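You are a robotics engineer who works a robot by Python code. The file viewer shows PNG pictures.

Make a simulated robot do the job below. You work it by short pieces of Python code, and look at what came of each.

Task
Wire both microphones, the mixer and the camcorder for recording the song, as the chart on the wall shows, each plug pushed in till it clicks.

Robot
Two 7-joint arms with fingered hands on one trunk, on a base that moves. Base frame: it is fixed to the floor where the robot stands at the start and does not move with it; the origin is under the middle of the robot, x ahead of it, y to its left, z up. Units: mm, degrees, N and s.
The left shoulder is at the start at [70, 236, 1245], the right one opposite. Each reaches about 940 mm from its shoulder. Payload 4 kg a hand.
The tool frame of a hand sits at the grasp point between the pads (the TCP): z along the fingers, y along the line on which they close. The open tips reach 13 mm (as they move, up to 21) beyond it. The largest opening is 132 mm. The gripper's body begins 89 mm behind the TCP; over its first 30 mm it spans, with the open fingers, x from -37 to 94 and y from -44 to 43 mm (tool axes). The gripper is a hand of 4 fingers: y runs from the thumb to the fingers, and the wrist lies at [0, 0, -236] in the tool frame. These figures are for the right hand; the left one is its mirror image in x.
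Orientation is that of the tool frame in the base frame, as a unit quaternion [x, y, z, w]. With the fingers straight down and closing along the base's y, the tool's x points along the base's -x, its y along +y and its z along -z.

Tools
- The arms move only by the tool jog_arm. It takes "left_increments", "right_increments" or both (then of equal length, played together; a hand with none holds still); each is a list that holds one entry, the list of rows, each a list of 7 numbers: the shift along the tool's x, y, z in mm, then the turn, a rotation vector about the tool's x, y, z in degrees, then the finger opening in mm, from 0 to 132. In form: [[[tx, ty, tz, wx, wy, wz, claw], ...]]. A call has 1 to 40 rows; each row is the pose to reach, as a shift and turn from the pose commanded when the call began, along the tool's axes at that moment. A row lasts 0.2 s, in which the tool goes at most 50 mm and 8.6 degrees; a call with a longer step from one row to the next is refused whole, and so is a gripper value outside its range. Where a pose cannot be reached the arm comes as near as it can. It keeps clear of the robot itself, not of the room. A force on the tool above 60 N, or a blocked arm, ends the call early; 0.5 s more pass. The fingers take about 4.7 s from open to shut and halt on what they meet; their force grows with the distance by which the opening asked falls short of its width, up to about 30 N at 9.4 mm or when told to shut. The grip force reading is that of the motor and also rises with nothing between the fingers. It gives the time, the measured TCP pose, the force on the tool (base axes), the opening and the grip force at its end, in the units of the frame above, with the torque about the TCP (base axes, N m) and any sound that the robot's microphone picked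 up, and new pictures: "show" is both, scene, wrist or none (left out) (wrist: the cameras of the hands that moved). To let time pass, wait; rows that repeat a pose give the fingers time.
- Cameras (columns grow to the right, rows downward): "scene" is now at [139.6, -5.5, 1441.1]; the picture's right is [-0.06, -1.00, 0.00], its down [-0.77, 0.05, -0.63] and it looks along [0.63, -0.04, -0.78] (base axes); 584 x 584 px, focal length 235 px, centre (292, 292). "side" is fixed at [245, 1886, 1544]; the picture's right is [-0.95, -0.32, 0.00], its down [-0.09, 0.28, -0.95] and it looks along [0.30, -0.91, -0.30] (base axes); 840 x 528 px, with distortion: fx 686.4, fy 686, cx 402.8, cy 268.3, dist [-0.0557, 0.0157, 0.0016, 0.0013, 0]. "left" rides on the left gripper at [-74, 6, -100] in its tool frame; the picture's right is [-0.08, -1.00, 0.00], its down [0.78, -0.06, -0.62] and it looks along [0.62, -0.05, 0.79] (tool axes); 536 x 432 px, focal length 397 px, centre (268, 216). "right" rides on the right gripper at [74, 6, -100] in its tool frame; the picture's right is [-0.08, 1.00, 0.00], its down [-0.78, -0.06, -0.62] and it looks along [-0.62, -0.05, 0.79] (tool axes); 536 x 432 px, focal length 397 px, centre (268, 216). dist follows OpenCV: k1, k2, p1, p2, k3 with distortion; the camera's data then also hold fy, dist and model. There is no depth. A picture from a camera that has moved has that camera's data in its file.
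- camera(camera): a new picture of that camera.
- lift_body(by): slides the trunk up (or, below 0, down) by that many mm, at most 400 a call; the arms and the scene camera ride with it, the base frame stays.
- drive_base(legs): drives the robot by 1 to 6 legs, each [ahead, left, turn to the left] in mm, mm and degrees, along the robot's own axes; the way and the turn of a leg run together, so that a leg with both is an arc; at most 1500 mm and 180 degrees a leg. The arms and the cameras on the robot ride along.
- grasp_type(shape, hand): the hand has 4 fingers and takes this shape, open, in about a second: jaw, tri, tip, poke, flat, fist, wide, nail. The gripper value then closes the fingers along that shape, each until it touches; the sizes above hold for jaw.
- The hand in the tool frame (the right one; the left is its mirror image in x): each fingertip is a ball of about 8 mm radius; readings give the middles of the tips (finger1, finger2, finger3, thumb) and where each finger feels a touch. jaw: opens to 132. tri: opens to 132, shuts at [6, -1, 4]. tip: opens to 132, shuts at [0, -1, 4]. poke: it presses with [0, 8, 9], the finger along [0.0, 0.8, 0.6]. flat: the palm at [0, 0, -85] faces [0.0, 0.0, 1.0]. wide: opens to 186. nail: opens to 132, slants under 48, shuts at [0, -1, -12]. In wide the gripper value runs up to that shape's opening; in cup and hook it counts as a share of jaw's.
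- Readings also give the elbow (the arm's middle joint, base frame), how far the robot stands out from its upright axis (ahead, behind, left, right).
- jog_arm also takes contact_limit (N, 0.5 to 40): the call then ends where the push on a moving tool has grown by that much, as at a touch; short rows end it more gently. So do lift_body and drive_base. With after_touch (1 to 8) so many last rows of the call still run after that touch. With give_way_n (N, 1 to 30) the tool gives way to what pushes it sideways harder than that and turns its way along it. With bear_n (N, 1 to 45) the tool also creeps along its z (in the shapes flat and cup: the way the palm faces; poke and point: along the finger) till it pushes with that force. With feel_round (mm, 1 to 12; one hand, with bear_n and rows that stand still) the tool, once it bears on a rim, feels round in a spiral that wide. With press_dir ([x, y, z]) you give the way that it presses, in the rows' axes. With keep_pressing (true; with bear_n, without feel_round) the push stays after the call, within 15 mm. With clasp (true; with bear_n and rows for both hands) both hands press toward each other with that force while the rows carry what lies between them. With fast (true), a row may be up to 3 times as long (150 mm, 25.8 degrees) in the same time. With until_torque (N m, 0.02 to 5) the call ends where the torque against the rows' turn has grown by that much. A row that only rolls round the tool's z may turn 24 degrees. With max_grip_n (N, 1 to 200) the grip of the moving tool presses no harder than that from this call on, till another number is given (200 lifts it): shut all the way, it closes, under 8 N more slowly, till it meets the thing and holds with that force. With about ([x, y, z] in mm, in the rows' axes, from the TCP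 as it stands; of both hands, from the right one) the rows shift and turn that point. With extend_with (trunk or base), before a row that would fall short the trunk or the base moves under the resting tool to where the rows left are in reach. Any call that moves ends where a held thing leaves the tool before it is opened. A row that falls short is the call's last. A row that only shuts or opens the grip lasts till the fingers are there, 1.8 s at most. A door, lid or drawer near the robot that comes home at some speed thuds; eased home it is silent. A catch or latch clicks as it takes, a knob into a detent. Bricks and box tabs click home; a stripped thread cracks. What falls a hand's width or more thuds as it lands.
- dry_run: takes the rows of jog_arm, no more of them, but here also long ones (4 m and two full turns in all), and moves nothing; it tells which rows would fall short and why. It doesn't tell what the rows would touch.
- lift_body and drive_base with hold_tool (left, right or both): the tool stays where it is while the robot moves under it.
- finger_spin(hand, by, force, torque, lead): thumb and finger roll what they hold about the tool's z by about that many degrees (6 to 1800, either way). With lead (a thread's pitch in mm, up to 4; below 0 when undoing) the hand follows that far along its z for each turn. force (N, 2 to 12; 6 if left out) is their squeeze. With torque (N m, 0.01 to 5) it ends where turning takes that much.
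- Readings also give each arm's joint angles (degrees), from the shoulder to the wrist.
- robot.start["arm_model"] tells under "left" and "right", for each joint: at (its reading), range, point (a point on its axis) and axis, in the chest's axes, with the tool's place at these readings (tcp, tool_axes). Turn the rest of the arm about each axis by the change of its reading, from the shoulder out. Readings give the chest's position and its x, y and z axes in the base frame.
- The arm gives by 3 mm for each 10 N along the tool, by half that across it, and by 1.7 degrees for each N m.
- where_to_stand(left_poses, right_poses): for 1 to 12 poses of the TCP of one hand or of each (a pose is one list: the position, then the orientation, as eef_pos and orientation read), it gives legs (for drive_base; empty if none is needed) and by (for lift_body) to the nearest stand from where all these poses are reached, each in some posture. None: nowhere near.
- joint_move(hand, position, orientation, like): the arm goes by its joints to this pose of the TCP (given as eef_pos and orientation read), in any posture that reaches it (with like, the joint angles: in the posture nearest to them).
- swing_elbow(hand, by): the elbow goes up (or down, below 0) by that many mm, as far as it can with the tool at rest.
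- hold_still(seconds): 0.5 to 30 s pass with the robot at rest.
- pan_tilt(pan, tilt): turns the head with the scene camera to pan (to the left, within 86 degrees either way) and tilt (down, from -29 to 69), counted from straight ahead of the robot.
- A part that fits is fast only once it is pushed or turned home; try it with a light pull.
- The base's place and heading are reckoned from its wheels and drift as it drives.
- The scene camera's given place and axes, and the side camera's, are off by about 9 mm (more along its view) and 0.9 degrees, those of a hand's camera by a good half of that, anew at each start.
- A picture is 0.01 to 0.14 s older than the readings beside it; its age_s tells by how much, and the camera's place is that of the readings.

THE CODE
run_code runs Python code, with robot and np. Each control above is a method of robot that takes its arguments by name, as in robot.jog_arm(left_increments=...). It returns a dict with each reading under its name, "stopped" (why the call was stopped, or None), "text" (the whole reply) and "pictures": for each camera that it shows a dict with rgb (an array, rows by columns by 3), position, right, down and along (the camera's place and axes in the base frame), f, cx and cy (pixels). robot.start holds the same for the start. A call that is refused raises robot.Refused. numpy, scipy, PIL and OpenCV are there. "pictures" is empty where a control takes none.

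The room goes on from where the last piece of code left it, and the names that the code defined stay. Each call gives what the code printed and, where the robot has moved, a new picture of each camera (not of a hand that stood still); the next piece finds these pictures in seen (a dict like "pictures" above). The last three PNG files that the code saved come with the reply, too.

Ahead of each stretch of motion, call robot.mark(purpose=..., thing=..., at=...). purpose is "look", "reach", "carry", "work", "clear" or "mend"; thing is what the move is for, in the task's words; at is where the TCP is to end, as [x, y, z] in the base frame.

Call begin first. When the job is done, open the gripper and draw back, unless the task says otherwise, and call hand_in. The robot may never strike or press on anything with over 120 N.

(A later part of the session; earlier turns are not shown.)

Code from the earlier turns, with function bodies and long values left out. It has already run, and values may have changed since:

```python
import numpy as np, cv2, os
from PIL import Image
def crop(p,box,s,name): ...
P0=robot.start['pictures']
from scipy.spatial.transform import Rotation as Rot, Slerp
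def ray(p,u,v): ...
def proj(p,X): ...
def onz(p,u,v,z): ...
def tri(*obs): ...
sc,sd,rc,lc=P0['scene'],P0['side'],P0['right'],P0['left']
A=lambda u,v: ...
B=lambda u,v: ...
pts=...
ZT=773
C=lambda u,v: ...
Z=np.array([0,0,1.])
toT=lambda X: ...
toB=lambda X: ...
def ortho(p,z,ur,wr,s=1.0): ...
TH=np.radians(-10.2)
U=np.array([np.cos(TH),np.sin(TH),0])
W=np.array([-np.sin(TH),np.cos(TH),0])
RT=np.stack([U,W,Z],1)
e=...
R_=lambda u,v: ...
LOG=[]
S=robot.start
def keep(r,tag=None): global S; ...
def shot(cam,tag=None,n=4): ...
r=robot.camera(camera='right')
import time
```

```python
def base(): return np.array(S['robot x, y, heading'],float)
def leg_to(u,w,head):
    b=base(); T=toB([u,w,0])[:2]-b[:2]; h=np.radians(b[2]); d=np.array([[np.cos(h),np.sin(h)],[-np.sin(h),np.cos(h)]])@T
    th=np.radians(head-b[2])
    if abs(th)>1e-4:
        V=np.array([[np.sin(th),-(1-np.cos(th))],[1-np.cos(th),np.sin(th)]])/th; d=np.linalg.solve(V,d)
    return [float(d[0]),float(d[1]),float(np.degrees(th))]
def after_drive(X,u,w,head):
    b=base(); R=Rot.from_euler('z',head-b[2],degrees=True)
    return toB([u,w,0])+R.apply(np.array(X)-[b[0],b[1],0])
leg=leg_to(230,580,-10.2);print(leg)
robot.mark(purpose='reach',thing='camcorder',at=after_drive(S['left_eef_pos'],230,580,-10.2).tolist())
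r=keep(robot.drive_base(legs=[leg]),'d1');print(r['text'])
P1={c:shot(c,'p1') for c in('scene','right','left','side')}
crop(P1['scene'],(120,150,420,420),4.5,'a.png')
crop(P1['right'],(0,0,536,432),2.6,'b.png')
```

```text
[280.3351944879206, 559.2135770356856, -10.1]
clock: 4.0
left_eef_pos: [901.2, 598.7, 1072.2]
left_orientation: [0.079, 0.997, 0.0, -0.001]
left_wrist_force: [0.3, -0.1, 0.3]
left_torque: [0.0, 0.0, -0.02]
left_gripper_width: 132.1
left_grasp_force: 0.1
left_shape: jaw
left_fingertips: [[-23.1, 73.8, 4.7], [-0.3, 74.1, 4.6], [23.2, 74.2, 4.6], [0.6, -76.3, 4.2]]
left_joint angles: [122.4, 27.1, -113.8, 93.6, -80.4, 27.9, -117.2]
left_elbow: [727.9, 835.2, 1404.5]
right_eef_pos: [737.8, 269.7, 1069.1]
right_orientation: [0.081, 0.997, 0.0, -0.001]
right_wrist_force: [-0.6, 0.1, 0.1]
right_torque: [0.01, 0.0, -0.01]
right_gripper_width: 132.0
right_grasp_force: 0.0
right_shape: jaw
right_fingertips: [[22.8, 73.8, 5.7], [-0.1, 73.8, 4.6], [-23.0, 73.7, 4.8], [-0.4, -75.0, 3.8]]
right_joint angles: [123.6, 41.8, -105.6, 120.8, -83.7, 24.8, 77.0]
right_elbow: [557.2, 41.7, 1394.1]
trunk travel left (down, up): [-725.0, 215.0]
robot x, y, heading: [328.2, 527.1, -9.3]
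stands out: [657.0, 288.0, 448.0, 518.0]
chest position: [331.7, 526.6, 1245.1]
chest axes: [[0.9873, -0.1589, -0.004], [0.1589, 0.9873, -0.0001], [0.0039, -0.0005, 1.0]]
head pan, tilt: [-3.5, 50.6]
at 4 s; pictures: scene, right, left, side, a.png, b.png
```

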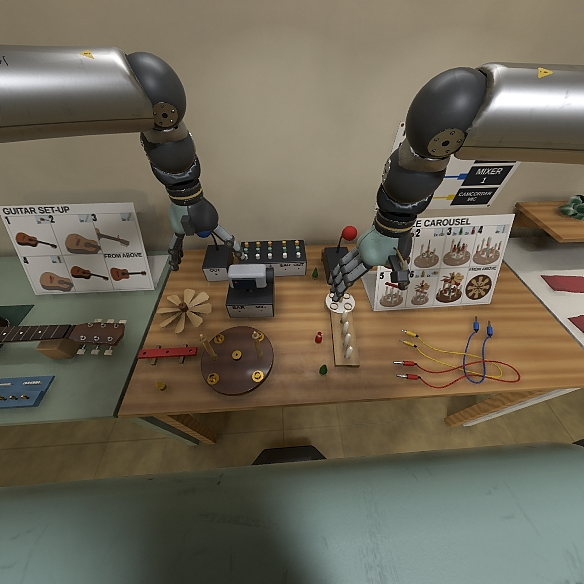

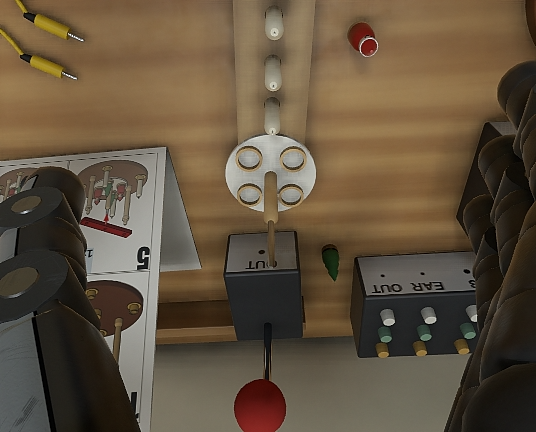

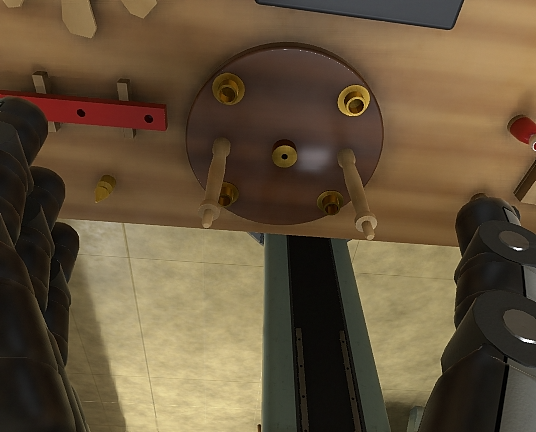

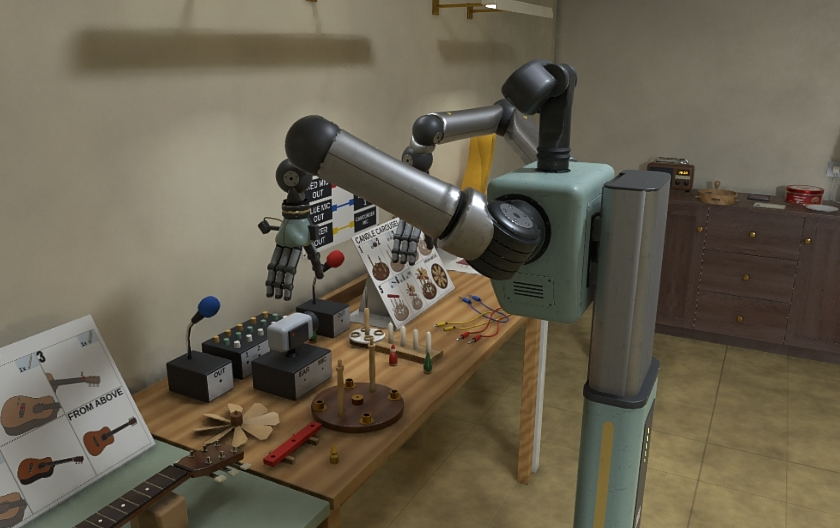

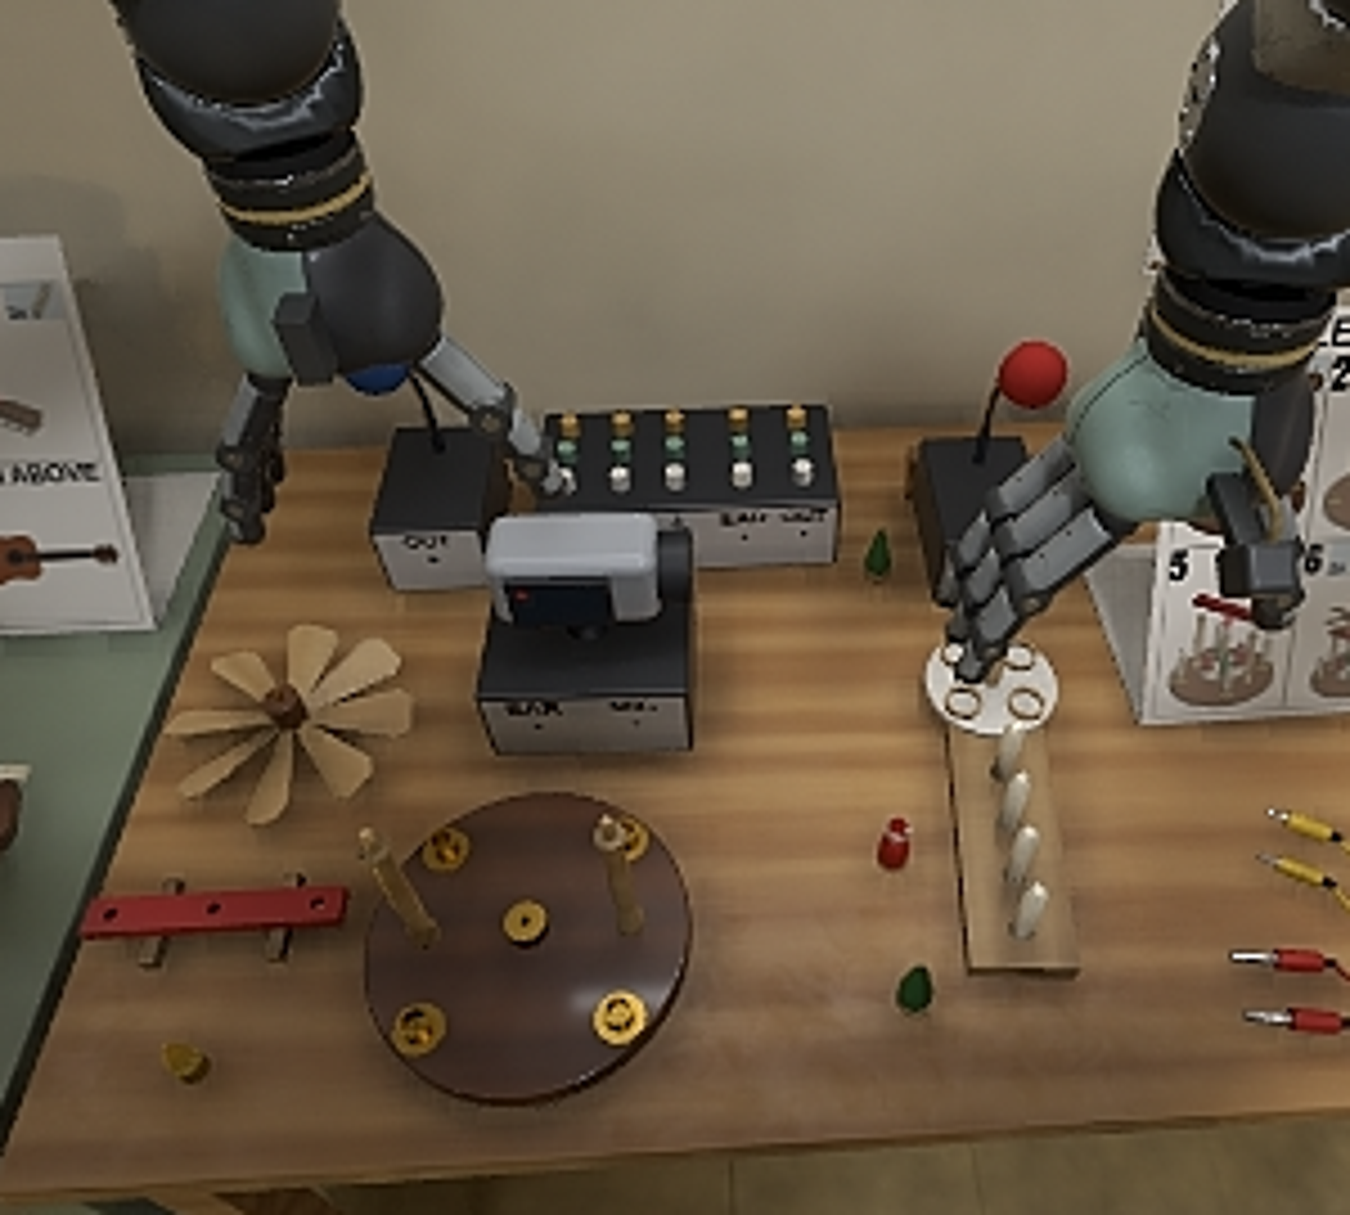

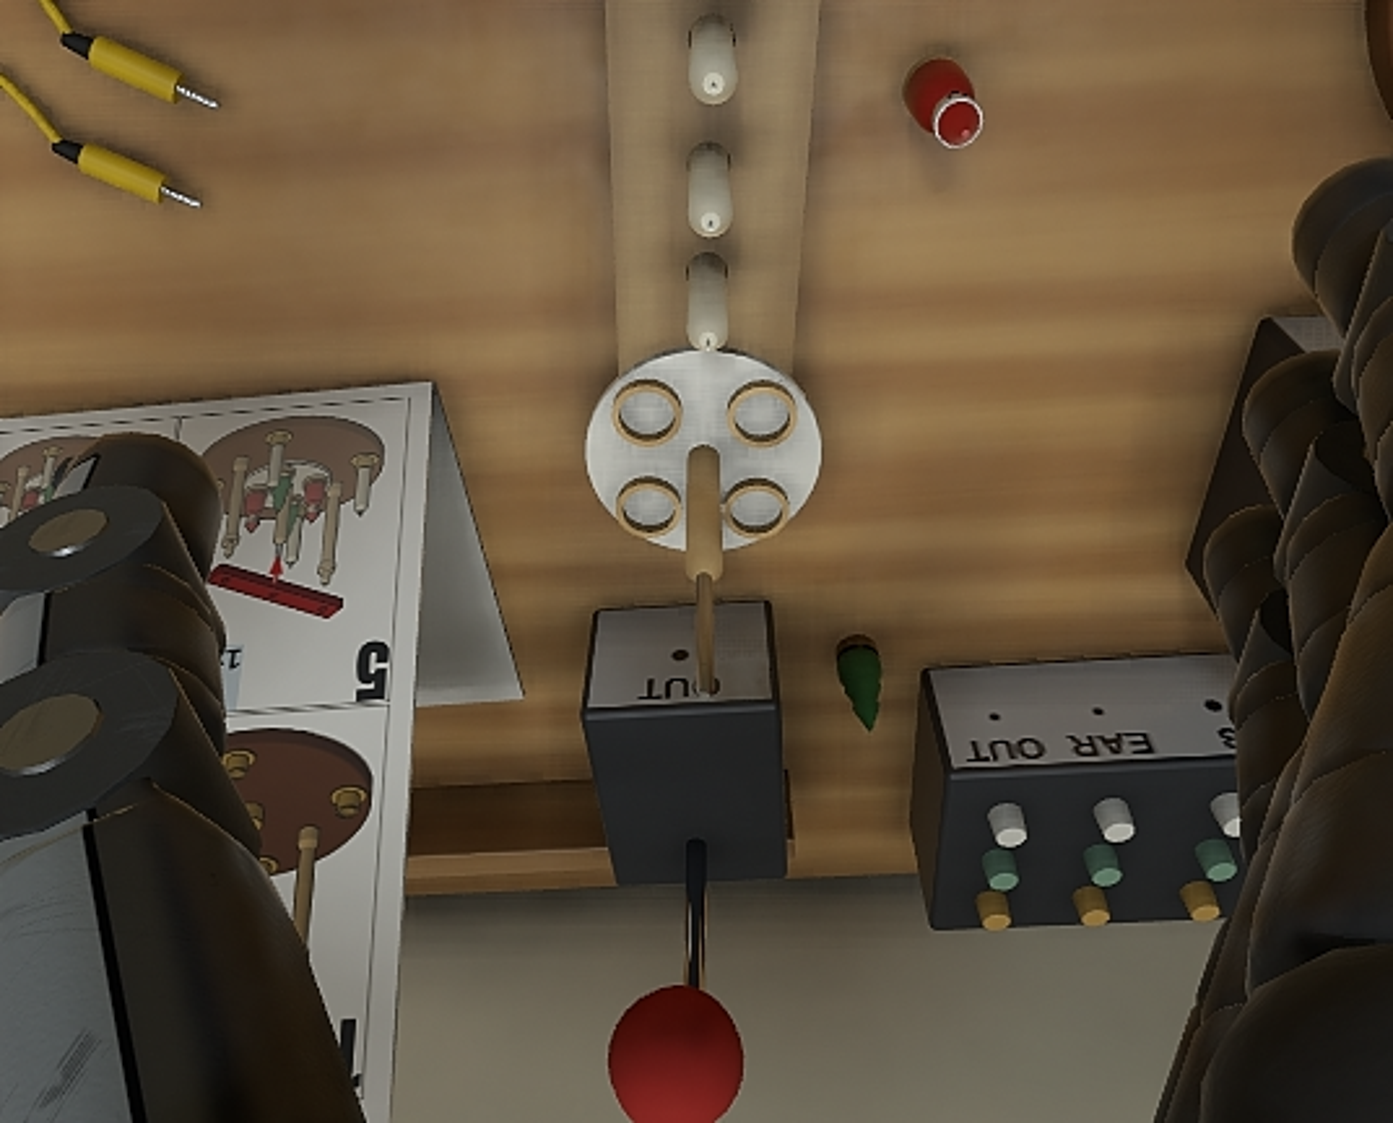

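```python
def zoom(p,box,s,name,marks=None,gain=1.0,gam=1.0):
    x0,y0,x1,y1=box
    im=(np.clip((p['rgb'][y0:y1,x0:x1]/255.*gain),0,1)**gam*255).astype(np.uint8)
    im=cv2.resize(im,None,fx=s,fy=s,interpolation=cv2.INTER_CUBIC)
    if marks is not None:
        for q in np.atleast_2d(marks): cv2.drawMarker(im,(int(round((q[0]-x0)*s-.5)),int(round((q[1]-y0)*s-.5))),(0,255,0),0,11,1)
    Image.fromarray(im).save(name)
P1={c:shot(c,'p1',8) for c in('scene','right','left','side')}
zoom(P1['scene'],(195,220,365,330),9,'a.png',gam=0.7)
zoom(P1['right'],(210,110,520,370),5,'b.png',gam=0.7)
zoom(P1['side'],(160,285,370,410),7,'c.png',gam=0.7)
```

```text
at 4 s; pictures: a.png, b.png, c.png
```

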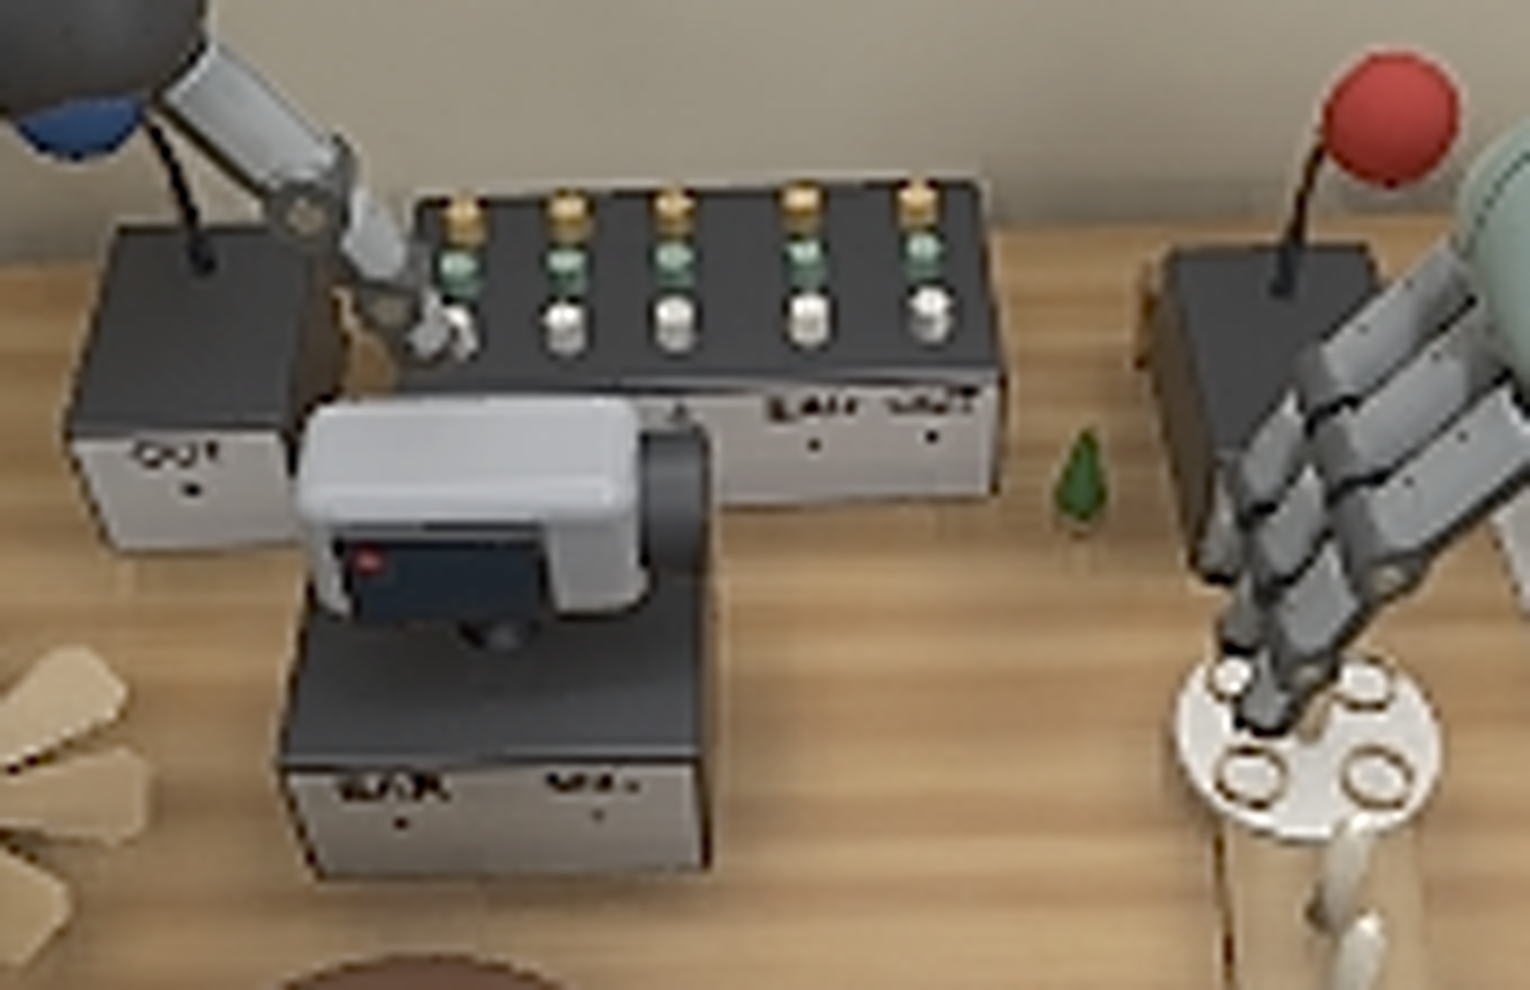

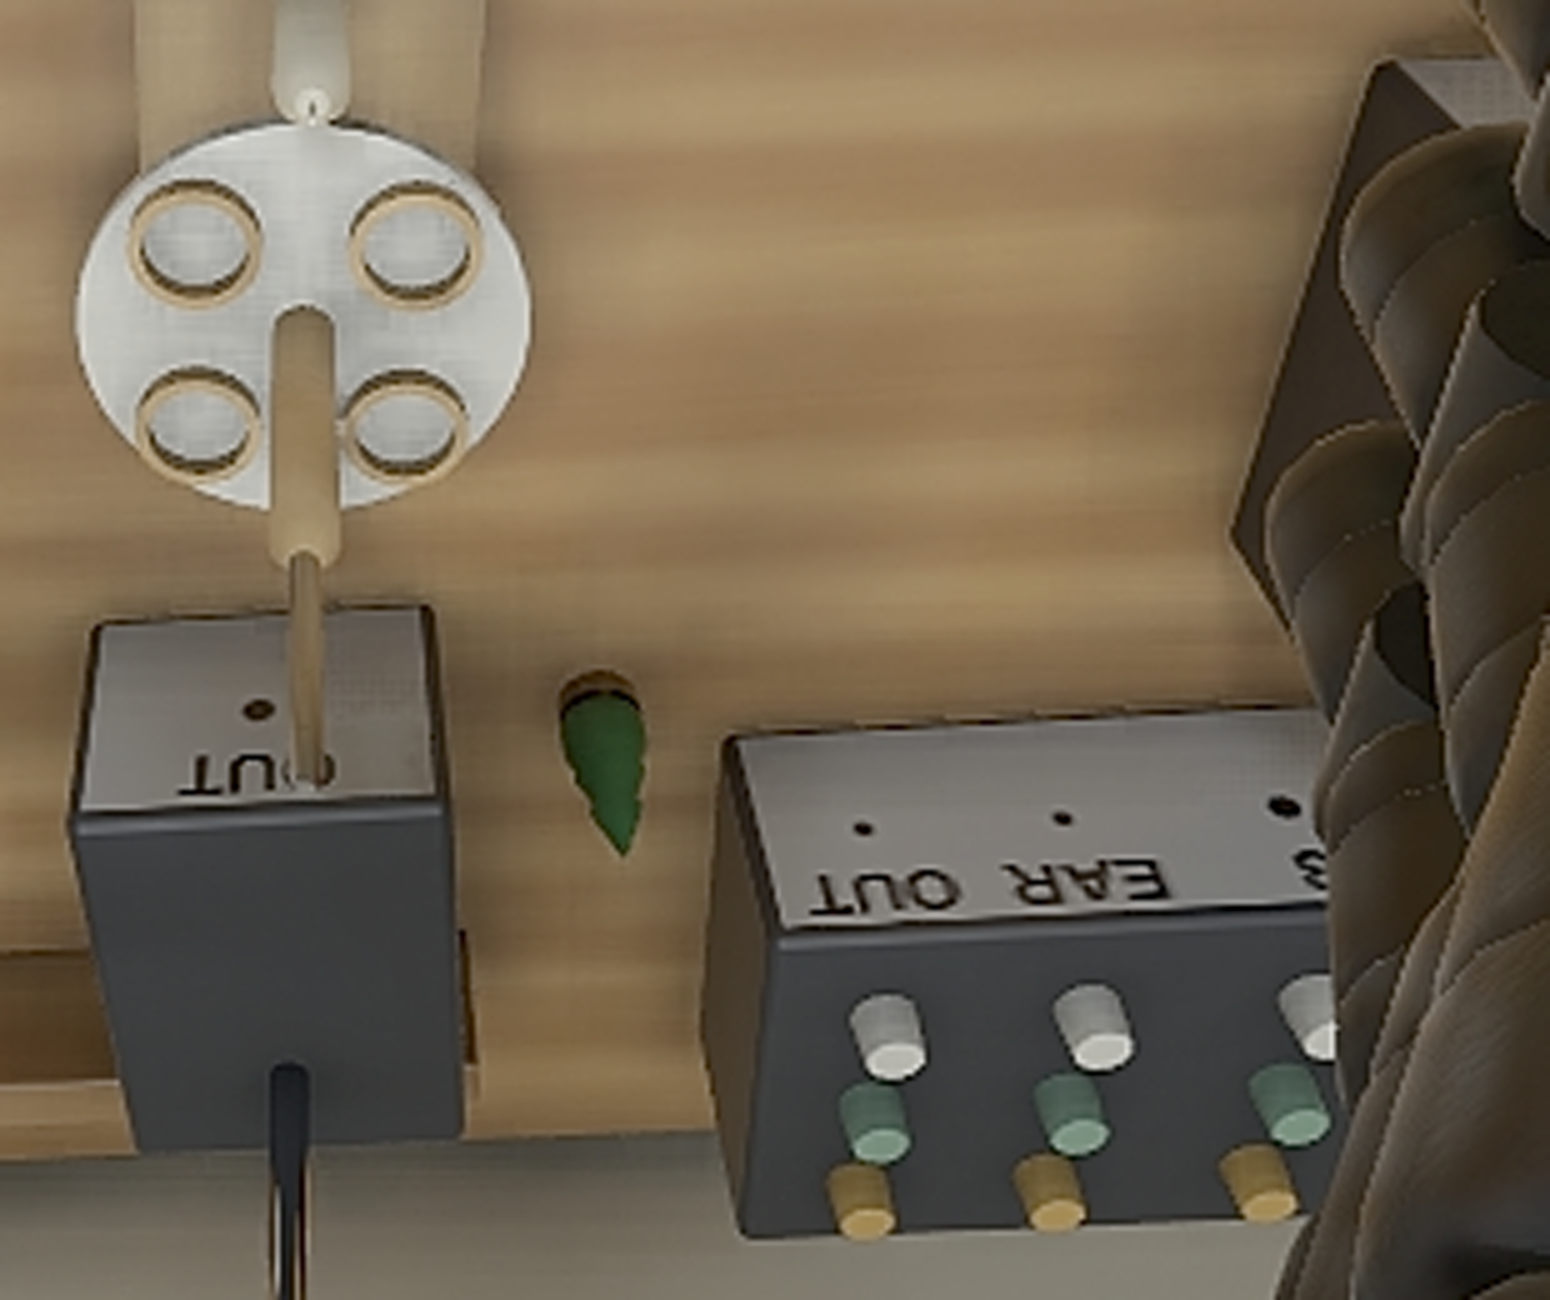

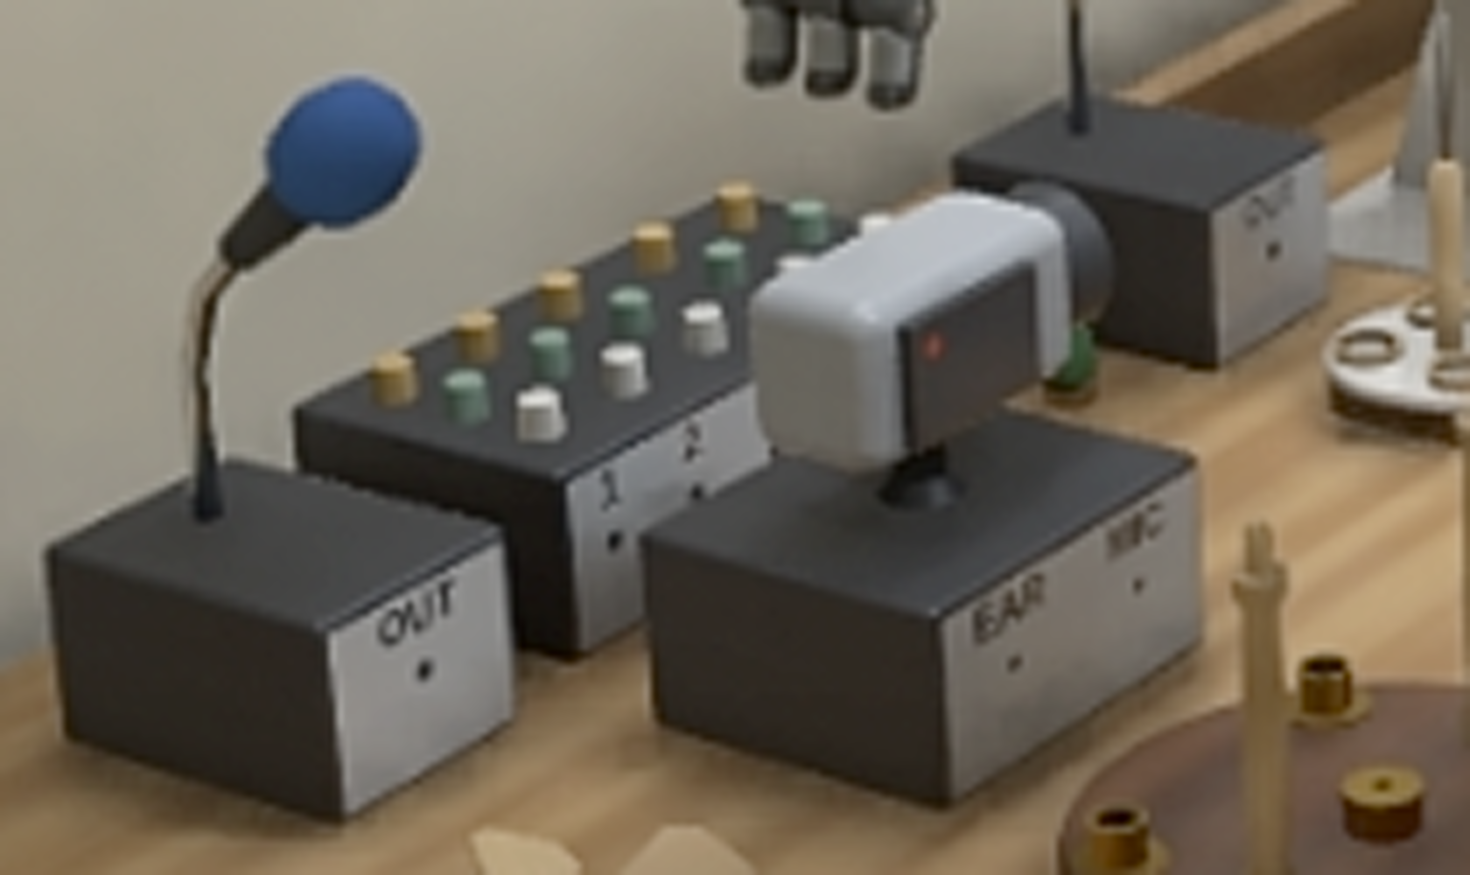

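```python
from scipy.optimize import least_squares
VIEW={}; OBS=[]
def addview(vid,p,cam,ep): VIEW[vid]=dict(p=p,cam=cam,ep=ep)
def addobs(vid,org,s,d,sig=0.5):
    for k,q in d.items():
        OBS[:]=[o for o in OBS if not(o[0]==vid and o[1]==k)]
        OBS.append((vid,k,org[0]+q[0]/s,org[1]+q[1]/s,sig*(q[2] if len(q)>2 else 1)))
for c in('scene','right','left'): addview(c+'0',P0[c],c,0); addview(c+'1',P1[c],c,1)
addview('side',P1['side'],'side',0)
addobs('scene1',(195,220),9,{'bm.FLt':(64,430),'bm.FLb':(109,553),'bm.BLt':(117,228),'bm.FRt':(288,423),'bm.s':(191,489),'mx.BLt':(415,199),'mx.BRt':(980,180),'mx.FRt':(1006,366),'mx.FRb':(998,497),'mx.sOUT':(932,436),'mx.sEAR':(814,443),
 'cc.FLt':(276,762),'cc.FLb':(313,881),'cc.FRt':(707,751),'cc.FRb':(712,870),'cc.sEAR':(401,822),'cc.sMIC':(599,815),'redball':(1391,119),'tree2':(1090,426),'kw5':(931,299),'kw4':(809,305),'kw3':(674,310),'kw2':(563,315),'ko5':(918,192),'ko4':(802,195),'ko3':(673,201),'ko2':(568,204),'ko1':(462,208)})
addobs('right1',(210,110),5,{'rm.FRb':(92,622),'rm.FLb':(432,603),'rm.FRt':(65,822),'rm.FLt':(452,802),'rm.BRt':(137,1153),'rm.BLt':(465,1140),'rm.s':(259,710),'mx.FRb':(724,735),'mx.FRt':(772,938),'mx.BRt':(744,1240),'mx.sOUT':(863,829),'mx.sEAR':(1063,818),'mx.s3':(1284,806),'cc.FRb':(1374,61),'cc.BRb':(1229,535),'tree2':(624,858),'kw5':(897,1059),'kw4':(1103,1049),'ko5':(867,1223),'ko4':(1057,1215),'ko3':(1269,1205),'needle':(311,776),'candle4':(312,112)})
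addobs('right1',(0,0),2.6,{'redball':(676,1060),'redfig':(964,133),'candle3':(710,224),'candle2':(713,85),'ya.tip':(201,205),'yb.tip':(218,105),'ya.mid':(121,173),'yb.mid':(134,69),'signBL':(433,381)})
addobs('side',(160,285),7,{'bm.FLt':(325,628),'bm.FLb':(341,825),'bm.BLt':(45,547),'bm.BLb':(65,738),'bm.FRt':(505,530),'bm.FRb':(515,718),'bm.BRt':(230,457),'bm.s':(424,670),'mx.FLt':(563,478),'mx.FLb':(575,660),'mx.BLt':(292,408),'mx.s1':(615,540),'mx.s2':(697,492),
 'cc.FLt':(938,615),'cc.FLb':(948,809),'cc.FRt':(1198,455),'cc.FRb':(1201,642),'cc.BLt':(640,534),'cc.BLb':(653,720),'cc.sEAR':(1015,662),'cc.sMIC':(1138,584),'rm.FLt':(1213,208),'rm.FLb':(1215,370),'rm.FRt':(1326,141),'rm.FRb':(1328,303),'rm.BLt':(952,157),'rm.s':(1273,249),'blueball':(344,152),
 'kw2':(622,353),'kw3':(703,312),'ko5':(736,190),'ko4':(653,231),'ko3':(558,278),'ko2':(475,319),'ko1':(392,360),'needle':(1444,12),'hub':(1382,786),'post1':(1259,527)})
addobs('side',(140,130),3.4,{'redball':(665,438),'rB.mid':(1103,698),'rA.mid':(1146,706),'ya.mid':(1024,662),'yb.mid':(1051,675),'b2.mid':(1110,579),'b1.mid':(1143,571),'post2':(788,708),'candle1':(981,686),'candle2':(938,675),'candle3':(893,663),'candle4':(851,652),'corner':(1400,533,2),'signTL':(719,362),'signTR':(936,271),'signBL':(869,680,2),'redfig':(861,729),'tree1':(979,755),'hole1':(452,1109),'hole2':(521,1056),'hole3':(587,1006)},0.7)
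addobs('scene0',(70,90),4,{'blueball':(187,361),'redball':(618,408),'rB.mid':(718,843),'rA.mid':(702,879),'ya.mid':(789,768),'yb.mid':(760,793),'b2.mid':(1024,778),'rm.s':(652,581),'cc.sMIC':(331,642),'cc.sEAR':(274,634),'cc.FLt':(227,602),'cc.FRt':(360,614),'cc.FLb':(259,656),'cc.FRb':(388,668),'post1':(50,640),'post2':(200,648),'candle1':(511,752),'signTL':(709,367),'signTR':(1176,392),'signBL':(714,694),'hub':(202,742),'redfig':(467,708),'tree1':(418,790),'corner':(1388,1000,2)},0.7)
addobs('scene1',(120,150),4.5,{'hub':(524,920),'post1':(366,834),'post2':(606,822),'hole1':(110,914),'hole2':(213,908),'hole3':(318,902),'rB.mid':(1298,961),'rA.mid':(1317,1020),'ya.mid':(1312,827),'yb.mid':(1303,872),'signBL':(1141,724),'redfig':(902,820),'candle1':(1040,886),'candle2':(1030,830),'candle3':(1022,775)},0.7)
addobs('right0',(230,60),4.5,{'b1.mid':(204,706),'b2.mid':(316,768)}); addobs('right0',(0,0),1,{'corner':(26,42,3)})
addobs('left1',(0,0),1,{'hub':(284.5,156.5),'post1':(207,224),'post2':(370,236),'hole2':(81,113),'hole3':(149,118.5)},1.0)
addobs('scene1',(0,0),1,{'b2.mid':(476,326),'b1.mid':(490,331),'signTR':(514,214)},1.0)
PAR={'zt':np.array([773.]),'H':np.array([70.]),'D':np.array([128.]),'hs':np.array([36.]),
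 'bm':np.array([987,822,0.]),'mx':np.array([998,610,0.]),'cc':np.array([812,687,0.]),'rm':np.array([945,365,0.]),
 'W:bm':np.array([85.]),'W:mx':np.array([255.]),'W:cc':np.array([143.]),'W:rm':np.array([85.])}
PRI={}
def ptw(k,P=None):
    P=P or PAR
    b,_,n=k.partition('.')
    if b[:2] in('bm','mx','cc','rm'):
        u,w,a=P[b];a=np.radians(a);t=b[:2]
        if n[0]=='s': l=[0,P['o:'+t+n][0],P['hs'][0]]
        else: l=[0 if n[0]=='F' else P['D'][0],P['W:'+t][0]/2*(1 if n[1]=='L' else -1),P['H'][0] if n[2]=='t' else 0]
        return np.array([u+np.cos(a)*l[0]-np.sin(a)*l[1],w+np.sin(a)*l[0]+np.cos(a)*l[1],P['zt'][0]+l[2]])
    return P['p:'+k]
PIV=np.array([850,550,0.])
def epT(ep,P=None):   # nominal table coords -> true table coords
    e=(P or PAR).get('ep%s'%ep,np.zeros(3)); R=Rot.from_euler('z',e[2],degrees=True).as_matrix()
    return R,PIV-R@PIV+[e[0],e[1],0]
def camw(p,cam,ep,P=None,vid=None):
    P=P or PAR
    R=RT.T@np.stack([p['right'],p['down'],p['along']],1); o=toT(p['position'])
    m=P['m:'+cam]+(P['v:'+vid] if vid and 'v:'+vid in P else 0); o=o+R@m[:3]; R=R@Rot.from_rotvec(m[3:],degrees=True).as_matrix()
    Re,te=epT(ep,P); o=Re@o+te; R=Re@R
    return {**p,'position':o,'right':R[:,0],'down':R[:,1],'along':R[:,2]}
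def vw(vid,P=None): v=VIEW[vid]; return camw(v['p'],v['cam'],v['ep'],P,vid)
for c,s in(('scene',1),('side',1),('right',.6),('left',.6)): PAR['m:'+c]=np.zeros(6);PRI['m:'+c]=(np.zeros(6),s*np.array([5,5,7,.5,.5,.5]))
EXTRA=[]
def solve(verbose=True):
    for vid,v in VIEW.items():
        if v['ep']!=0 and 'ep%s'%v['ep'] not in PAR: PAR['ep%s'%v['ep']]=np.zeros(3)
        if v['ep']!=0: PRI['ep%s'%v['ep']]=(np.zeros(3),np.array([30,30,2.]))
        if v['cam']!='side' and 'v:'+vid not in PAR: PAR['v:'+vid]=np.zeros(6);PRI['v:'+vid]=(np.zeros(6),np.array([.3,.3,.3,.05,.05,.05]))
    for k in {o[1] for o in OBS}:
        b,_,n=k.partition('.')
        if b[:2] in('bm','mx','cc','rm'):
            if b not in PAR: PAR[b]=PAR[b[:2]].copy()
            if n[0]=='s' and 'o:'+b[:2]+n not in PAR: PAR['o:'+b[:2]+n]=np.zeros(1)
        elif 'p:'+k not in PAR:
            ob=[(vw(o[0]),o[2],o[3]) for o in OBS if o[1]==k]
            PAR['p:'+k]=tri(*ob)[0] if len(ob)>1 else onz(*ob[0],780); PRI['p:'+k]=(PAR['p:'+k].copy(),np.full(3,100.))
    ks=list(PAR);ix=np.cumsum([0]+[len(PAR[k]) for k in ks])
    un=lambda x:{k:x[ix[i]:ix[i+1]] for i,k in enumerate(ks)}
    byv={v:[o for o in OBS if o[0]==v] for v in VIEW}; byv={k:v for k,v in byv.items() if v}
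    def res(x):
        P=un(x);r=[];pc={}
        for v,os_ in byv.items():
            for o in os_:
                if o[1] not in pc: pc[o[1]]=ptw(o[1],P)
            q=np.atleast_2d(proj(vw(v,P),[pc[o[1]] for o in os_])); r.append(((q-[o[2:4] for o in os_])/np.array([o[4] for o in os_])[:,None]).ravel())
        for k,(m,s) in PRI.items(): r.append((P[k]-m)/s)
        for f in EXTRA: r.append(np.atleast_1d(f(P)))
        return np.concatenate(r)
    so=least_squares(res,np.concatenate([PAR[k] for k in ks]).astype(float),loss='soft_l1',f_scale=1.5,x_scale='jac',max_nfev=25)
    PAR.update(un(so.x)); global SIG; SIG=un(np.sqrt(np.diag(np.linalg.pinv(so.jac.T@so.jac))))
    for v,os_ in byv.items():
        e=np.atleast_2d(proj(vw(v),[ptw(o[1]) for o in os_]))-[o[2:4] for o in os_]
        if verbose: print(v,'rms %.2f'%np.sqrt((e**2).mean()),[(o[1],x.round(1)) for o,x in zip(os_,e) if np.abs(x).max()>1.5])
EXTRA.append(lambda P:[(P['p:'+k][2]-P['zt'][0]-h)/1. for k,h in(('rB.mid',7.5),('rA.mid',7.5),('b1.mid',7.5),('b2.mid',7.5),('ya.mid',6),('yb.mid',6),('ya.tip',6),('yb.tip',6))])
t=time.time();solve();print(time.time()-t)
for k in PAR:
    if k[:2]!='v:': print(k,PAR[k],SIG[k])
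```

```text
scene0 rms 0.55 [('cc.sMIC', array([ 2.6, -0.8]))]
scene1 rms 0.30 []
right0 rms 0.16 []
right1 rms 0.18 []
left1 rms 0.19 []
side rms 0.32 [('signBL', array([1.8, 0.3]))]
3.3825418949127197
zt [774.] [3.7]
H [72.1] [0.5]
D [128.3] [0.8]
hs [37.8] [0.5]
bm [978.8 826.4   0.2] [4.4 4.1 0.5]
mx [991.  615.8   0.5] [4.4 3.6 0.3]
cc [805.9 691.4  -1.4] [3.8 3.5 0.3]
rm [938.7 369.4   0.3] [4.3 3.2 0.3]
W:bm [87.2] [1.2]
W:mx [248.8] [1.6]
W:cc [147.6] [1.2]
W:rm [88.9] [0.7]
m:scene [-2.1  2.8 -7.9  0.1  0.2  0.2] [2.8 3.1 4.  0.2 0.2 0.1]
m:side [ 2.3  0.6 -4.7 -0.   0.1  0. ] [4.7 3.8 7.4 0.1 0.2 0.1]
m:right [-0.4  2.   3.7 -0.  -0.1  0.2] [2.4 2.7 3.7 0.2 0.2 0.2]
m:left [-0.9 -8.  -0.9  0.3 -0.1 -0.1] [2.3 4.2 3.  0.4 0.3 0.3]
ep1 [ 0.6 -0.  -0.6] [2.1 2.6 0.2]
p:kw3 [1020.9  625.7  861. ] [4.9 4.1 4. ]
p:hole3 [686.1 864.9 793.4] [3.7 3.9 3.7]
p:ya.mid [711.7 181.  779.4] [3.8 3.  3.8]
p:kw5 [1017.2  519.9  864.2] [6.7 3.7 5.3]
p:signTR [ 967.8 -142.  1034.9] [5.8 4.4 4.3]
p:tree2 [976.5 456.7 831.1] [7.3 3.4 6.5]
p:kw4 [1017.2  569.6  863.9] [6.4 4.  5. ]
p:ya.tip [725.2 206.5 780. ] [3.8 3.  3.8]
p:signBL [807.5 274.2 773.9] [4.3 3.1 5. ]
p:candle1 [642.5 403.4 849.5] [3.8 3.1 3.9]
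p:hub [660.9 725.3 802.9] [3.6 3.6 3.6]
o:mxs3 [11.] [1.]
p:ko3 [1090.8  626.4  861.4] [4.8 3.8 3.8]
p:needle [839.1 388.  935.1] [4.4 3.  4. ]
o:rms [-0.2] [0.7]
p:candle3 [721.2 397.4 850.5] [3.7 2.9 4. ]
p:post2 [661.3 658.3 922.8] [3.6 3.4 3.4]
p:redball [952.9 369.  995.8] [4.6 3.2 3.5]
p:yb.mid [677.5 200.5 779.7] [3.7 2.9 3.8]
p:ko4 [1091.3  571.   861.5] [4.8 3.7 3.8]
p:ko2 [1091.7  671.4  860.6] [5.2 4.2 4. ]
p:tree1 [605.8 479.3 829.4] [3.7 3.4 3.8]
p:hole2 [685.9 932.2 793.7] [3.8 4.1 3.7]
p:ko5 [1091.2  520.8  861.5] [4.9 3.7 3.8]
o:ccsEAR [35.4] [1.3]
o:ccsMIC [-35.1] [1.3]
p:ko1 [1090.7  716.5  861.2] [5.1 4.3 4. ]
o:mxsOUT [-95.] [0.9]
p:corner [ 526.2 -331.9  772.4] [4.5 5.  7.3]
o:mxs2 [54.1] [1.9]
o:bms [0.5] [1.4]
p:post1 [660.8 790.8 921.7] [3.6 3.6 3.3]
p:kw2 [1020.9  671.   861.1] [4.8 4.1 3.9]
p:candle2 [681.2 400.9 850.1] [3.6 2.9 4. ]
p:signTL [ 958.   276.3 1038.7] [4.9 3.8 3.9]
p:blueball [993.3 827.1 995.9] [4.7 4.5 3.6]
p:candle4 [761.5 394.1 850.9] [3.9 3.  4.1]
o:mxsEAR [-44.5] [0.9]
p:yb.tip [691.2 225.5 780. ] [3.7 2.9 3.8]
p:hole1 [684.9 998.7 794.7] [4.1 4.4 3.8]
p:b2.mid [724.5 -42.8 780.8] [4.  2.8 3.8]
o:mxs1 [100.] [1.9]
p:rA.mid [575.2 229.7 781.5] [3.7 3.  3.8]
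p:b1.mid [705.  -76.9 781.1] [4.  2.8 3.8]
p:redfig [706.1 478.4 828.9] [3.7 3.  3.8]
p:rB.mid [614.6 226.5 781.1] [3.8 3.1 3.8]
at 4 s; pictures: none, as the robot has not moved
```

```python
zt=PAR['zt'][0]
def circ(Q):
    Q=np.array(Q)[:,:2];s=np.linalg.lstsq(np.c_[2*Q,np.ones(len(Q))],(Q**2).sum(1),rcond=None)[0];return s[:2],np.sqrt(s[2]+s[:2]@s[:2])
print('carousel',circ([onz(vw('left1'),*q,zt+16) for q in[(283,47),(187,135),(382,135),(285,224),(215,75),(355,75)]]))
print('cups',[onz(vw('left1'),*q,zt+20) for q in[(228,89),(353,100)]],tri((vw('left1'),355,105),(vw('side'),160+1326/7,285+666/7)))
print('chart',tri((vw('scene0'),70+827/4,90+62/4),(vw('side'),140+546/3.4,130+127/3.4)),tri((vw('scene0'),70+1347/4,90+78/4),(vw('side'),140+805/3.4,130+67/3.4)))
print('back edge',onz(vw('right1'),210+600/5,110+1135/5,zt),onz(vw('scene1'),195+1060/9,220+225/9,zt),onz(vw('scene1'),195+50/9,220+262/9,zt))
print('rail foot',onz(vw('right1'),210+40/5,110+952/5,zt),onz(vw('right1'),210+467/5,110+931/5,zt))
print('front edge',onz(vw('left1'),100,222,zt),onz(vw('left1'),440,244,zt),onz(vw('right0'),230+300/4.5,60+50/4.5,zt))
print('disc',circ([onz(vw('right1'),210+q[0]/5,110+q[1]/5,zt+25) for q in[(76,320),(532,320),(300,124),(250,506),(370,503)]]))
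print('fan',[onz(vw('scene1'),120+q[0]/4.5,150+q[1]/4.5,zt+15) for q in[(287,708),(412,710),(315,626),(168,725),(265,822)]])
def wire(p,box,s,name,segs,gam=0.7):
    zoom(p,box,s,name,gam=gam); im=np.array(Image.open(name))
    for a,b in segs:
        q=(proj(p,[a,b])-box[:2])*s; cv2.line(im,tuple(q[0].astype(int)),tuple(q[1].astype(int)),(0,255,0),1,cv2.LINE_AA)
    Image.fromarray(im).save(name)
def boxsegs(lo,hi):
    import itertools
    c=[np.array(x) for x in itertools.product(*zip(lo,hi))]
    return [(a,b) for i,a in enumerate(c) for b in c[i+1:] if (a!=b).sum()==1]
sg=boxsegs((845,641,860),(895,742,920))
wire(vw('scene1'),(195,220,365,330),8,'a.png',sg); wire(vw('side'),(220,285,370,410),8,'b.png',sg)
```

```text
carousel (array([662.6, 725.8]), np.float64(102.89891830984455))
cups [array([723.8, 786.5, 794. ]), array([723.9, 665.2, 794. ])] (array([722.5, 664.2, 803.9]), array([0.6, 0.6]))
chart (array([1192.4,  195.7, 1212.1]), array([0.8, 0.8])) (array([1192.6, -267.3, 1212.6]), array([0.9, 0.9]))
back edge [1172.4  461.9  774. ] [1170.2  443.8  774. ] [1170.3  931.7  774. ]
rail foot [1067.9  291.7  774. ] [1067.9  420.2  774. ]
front edge [528.9 946.4 774. ] [532.7 502.3 774. ] [528.  -74.9 774. ]
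disc (array([838.6, 387.5]), np.float64(49.55853238118042))
fan [array([849.9, 924.3, 789. ]), array([842.6, 829.3, 789. ]), array([931. , 920.7, 789. ]), array([ 839.1, 1009.8,  789. ]), array([751.3, 916.9, 789. ])]
at 4 s; pictures: a.png, b.png
```

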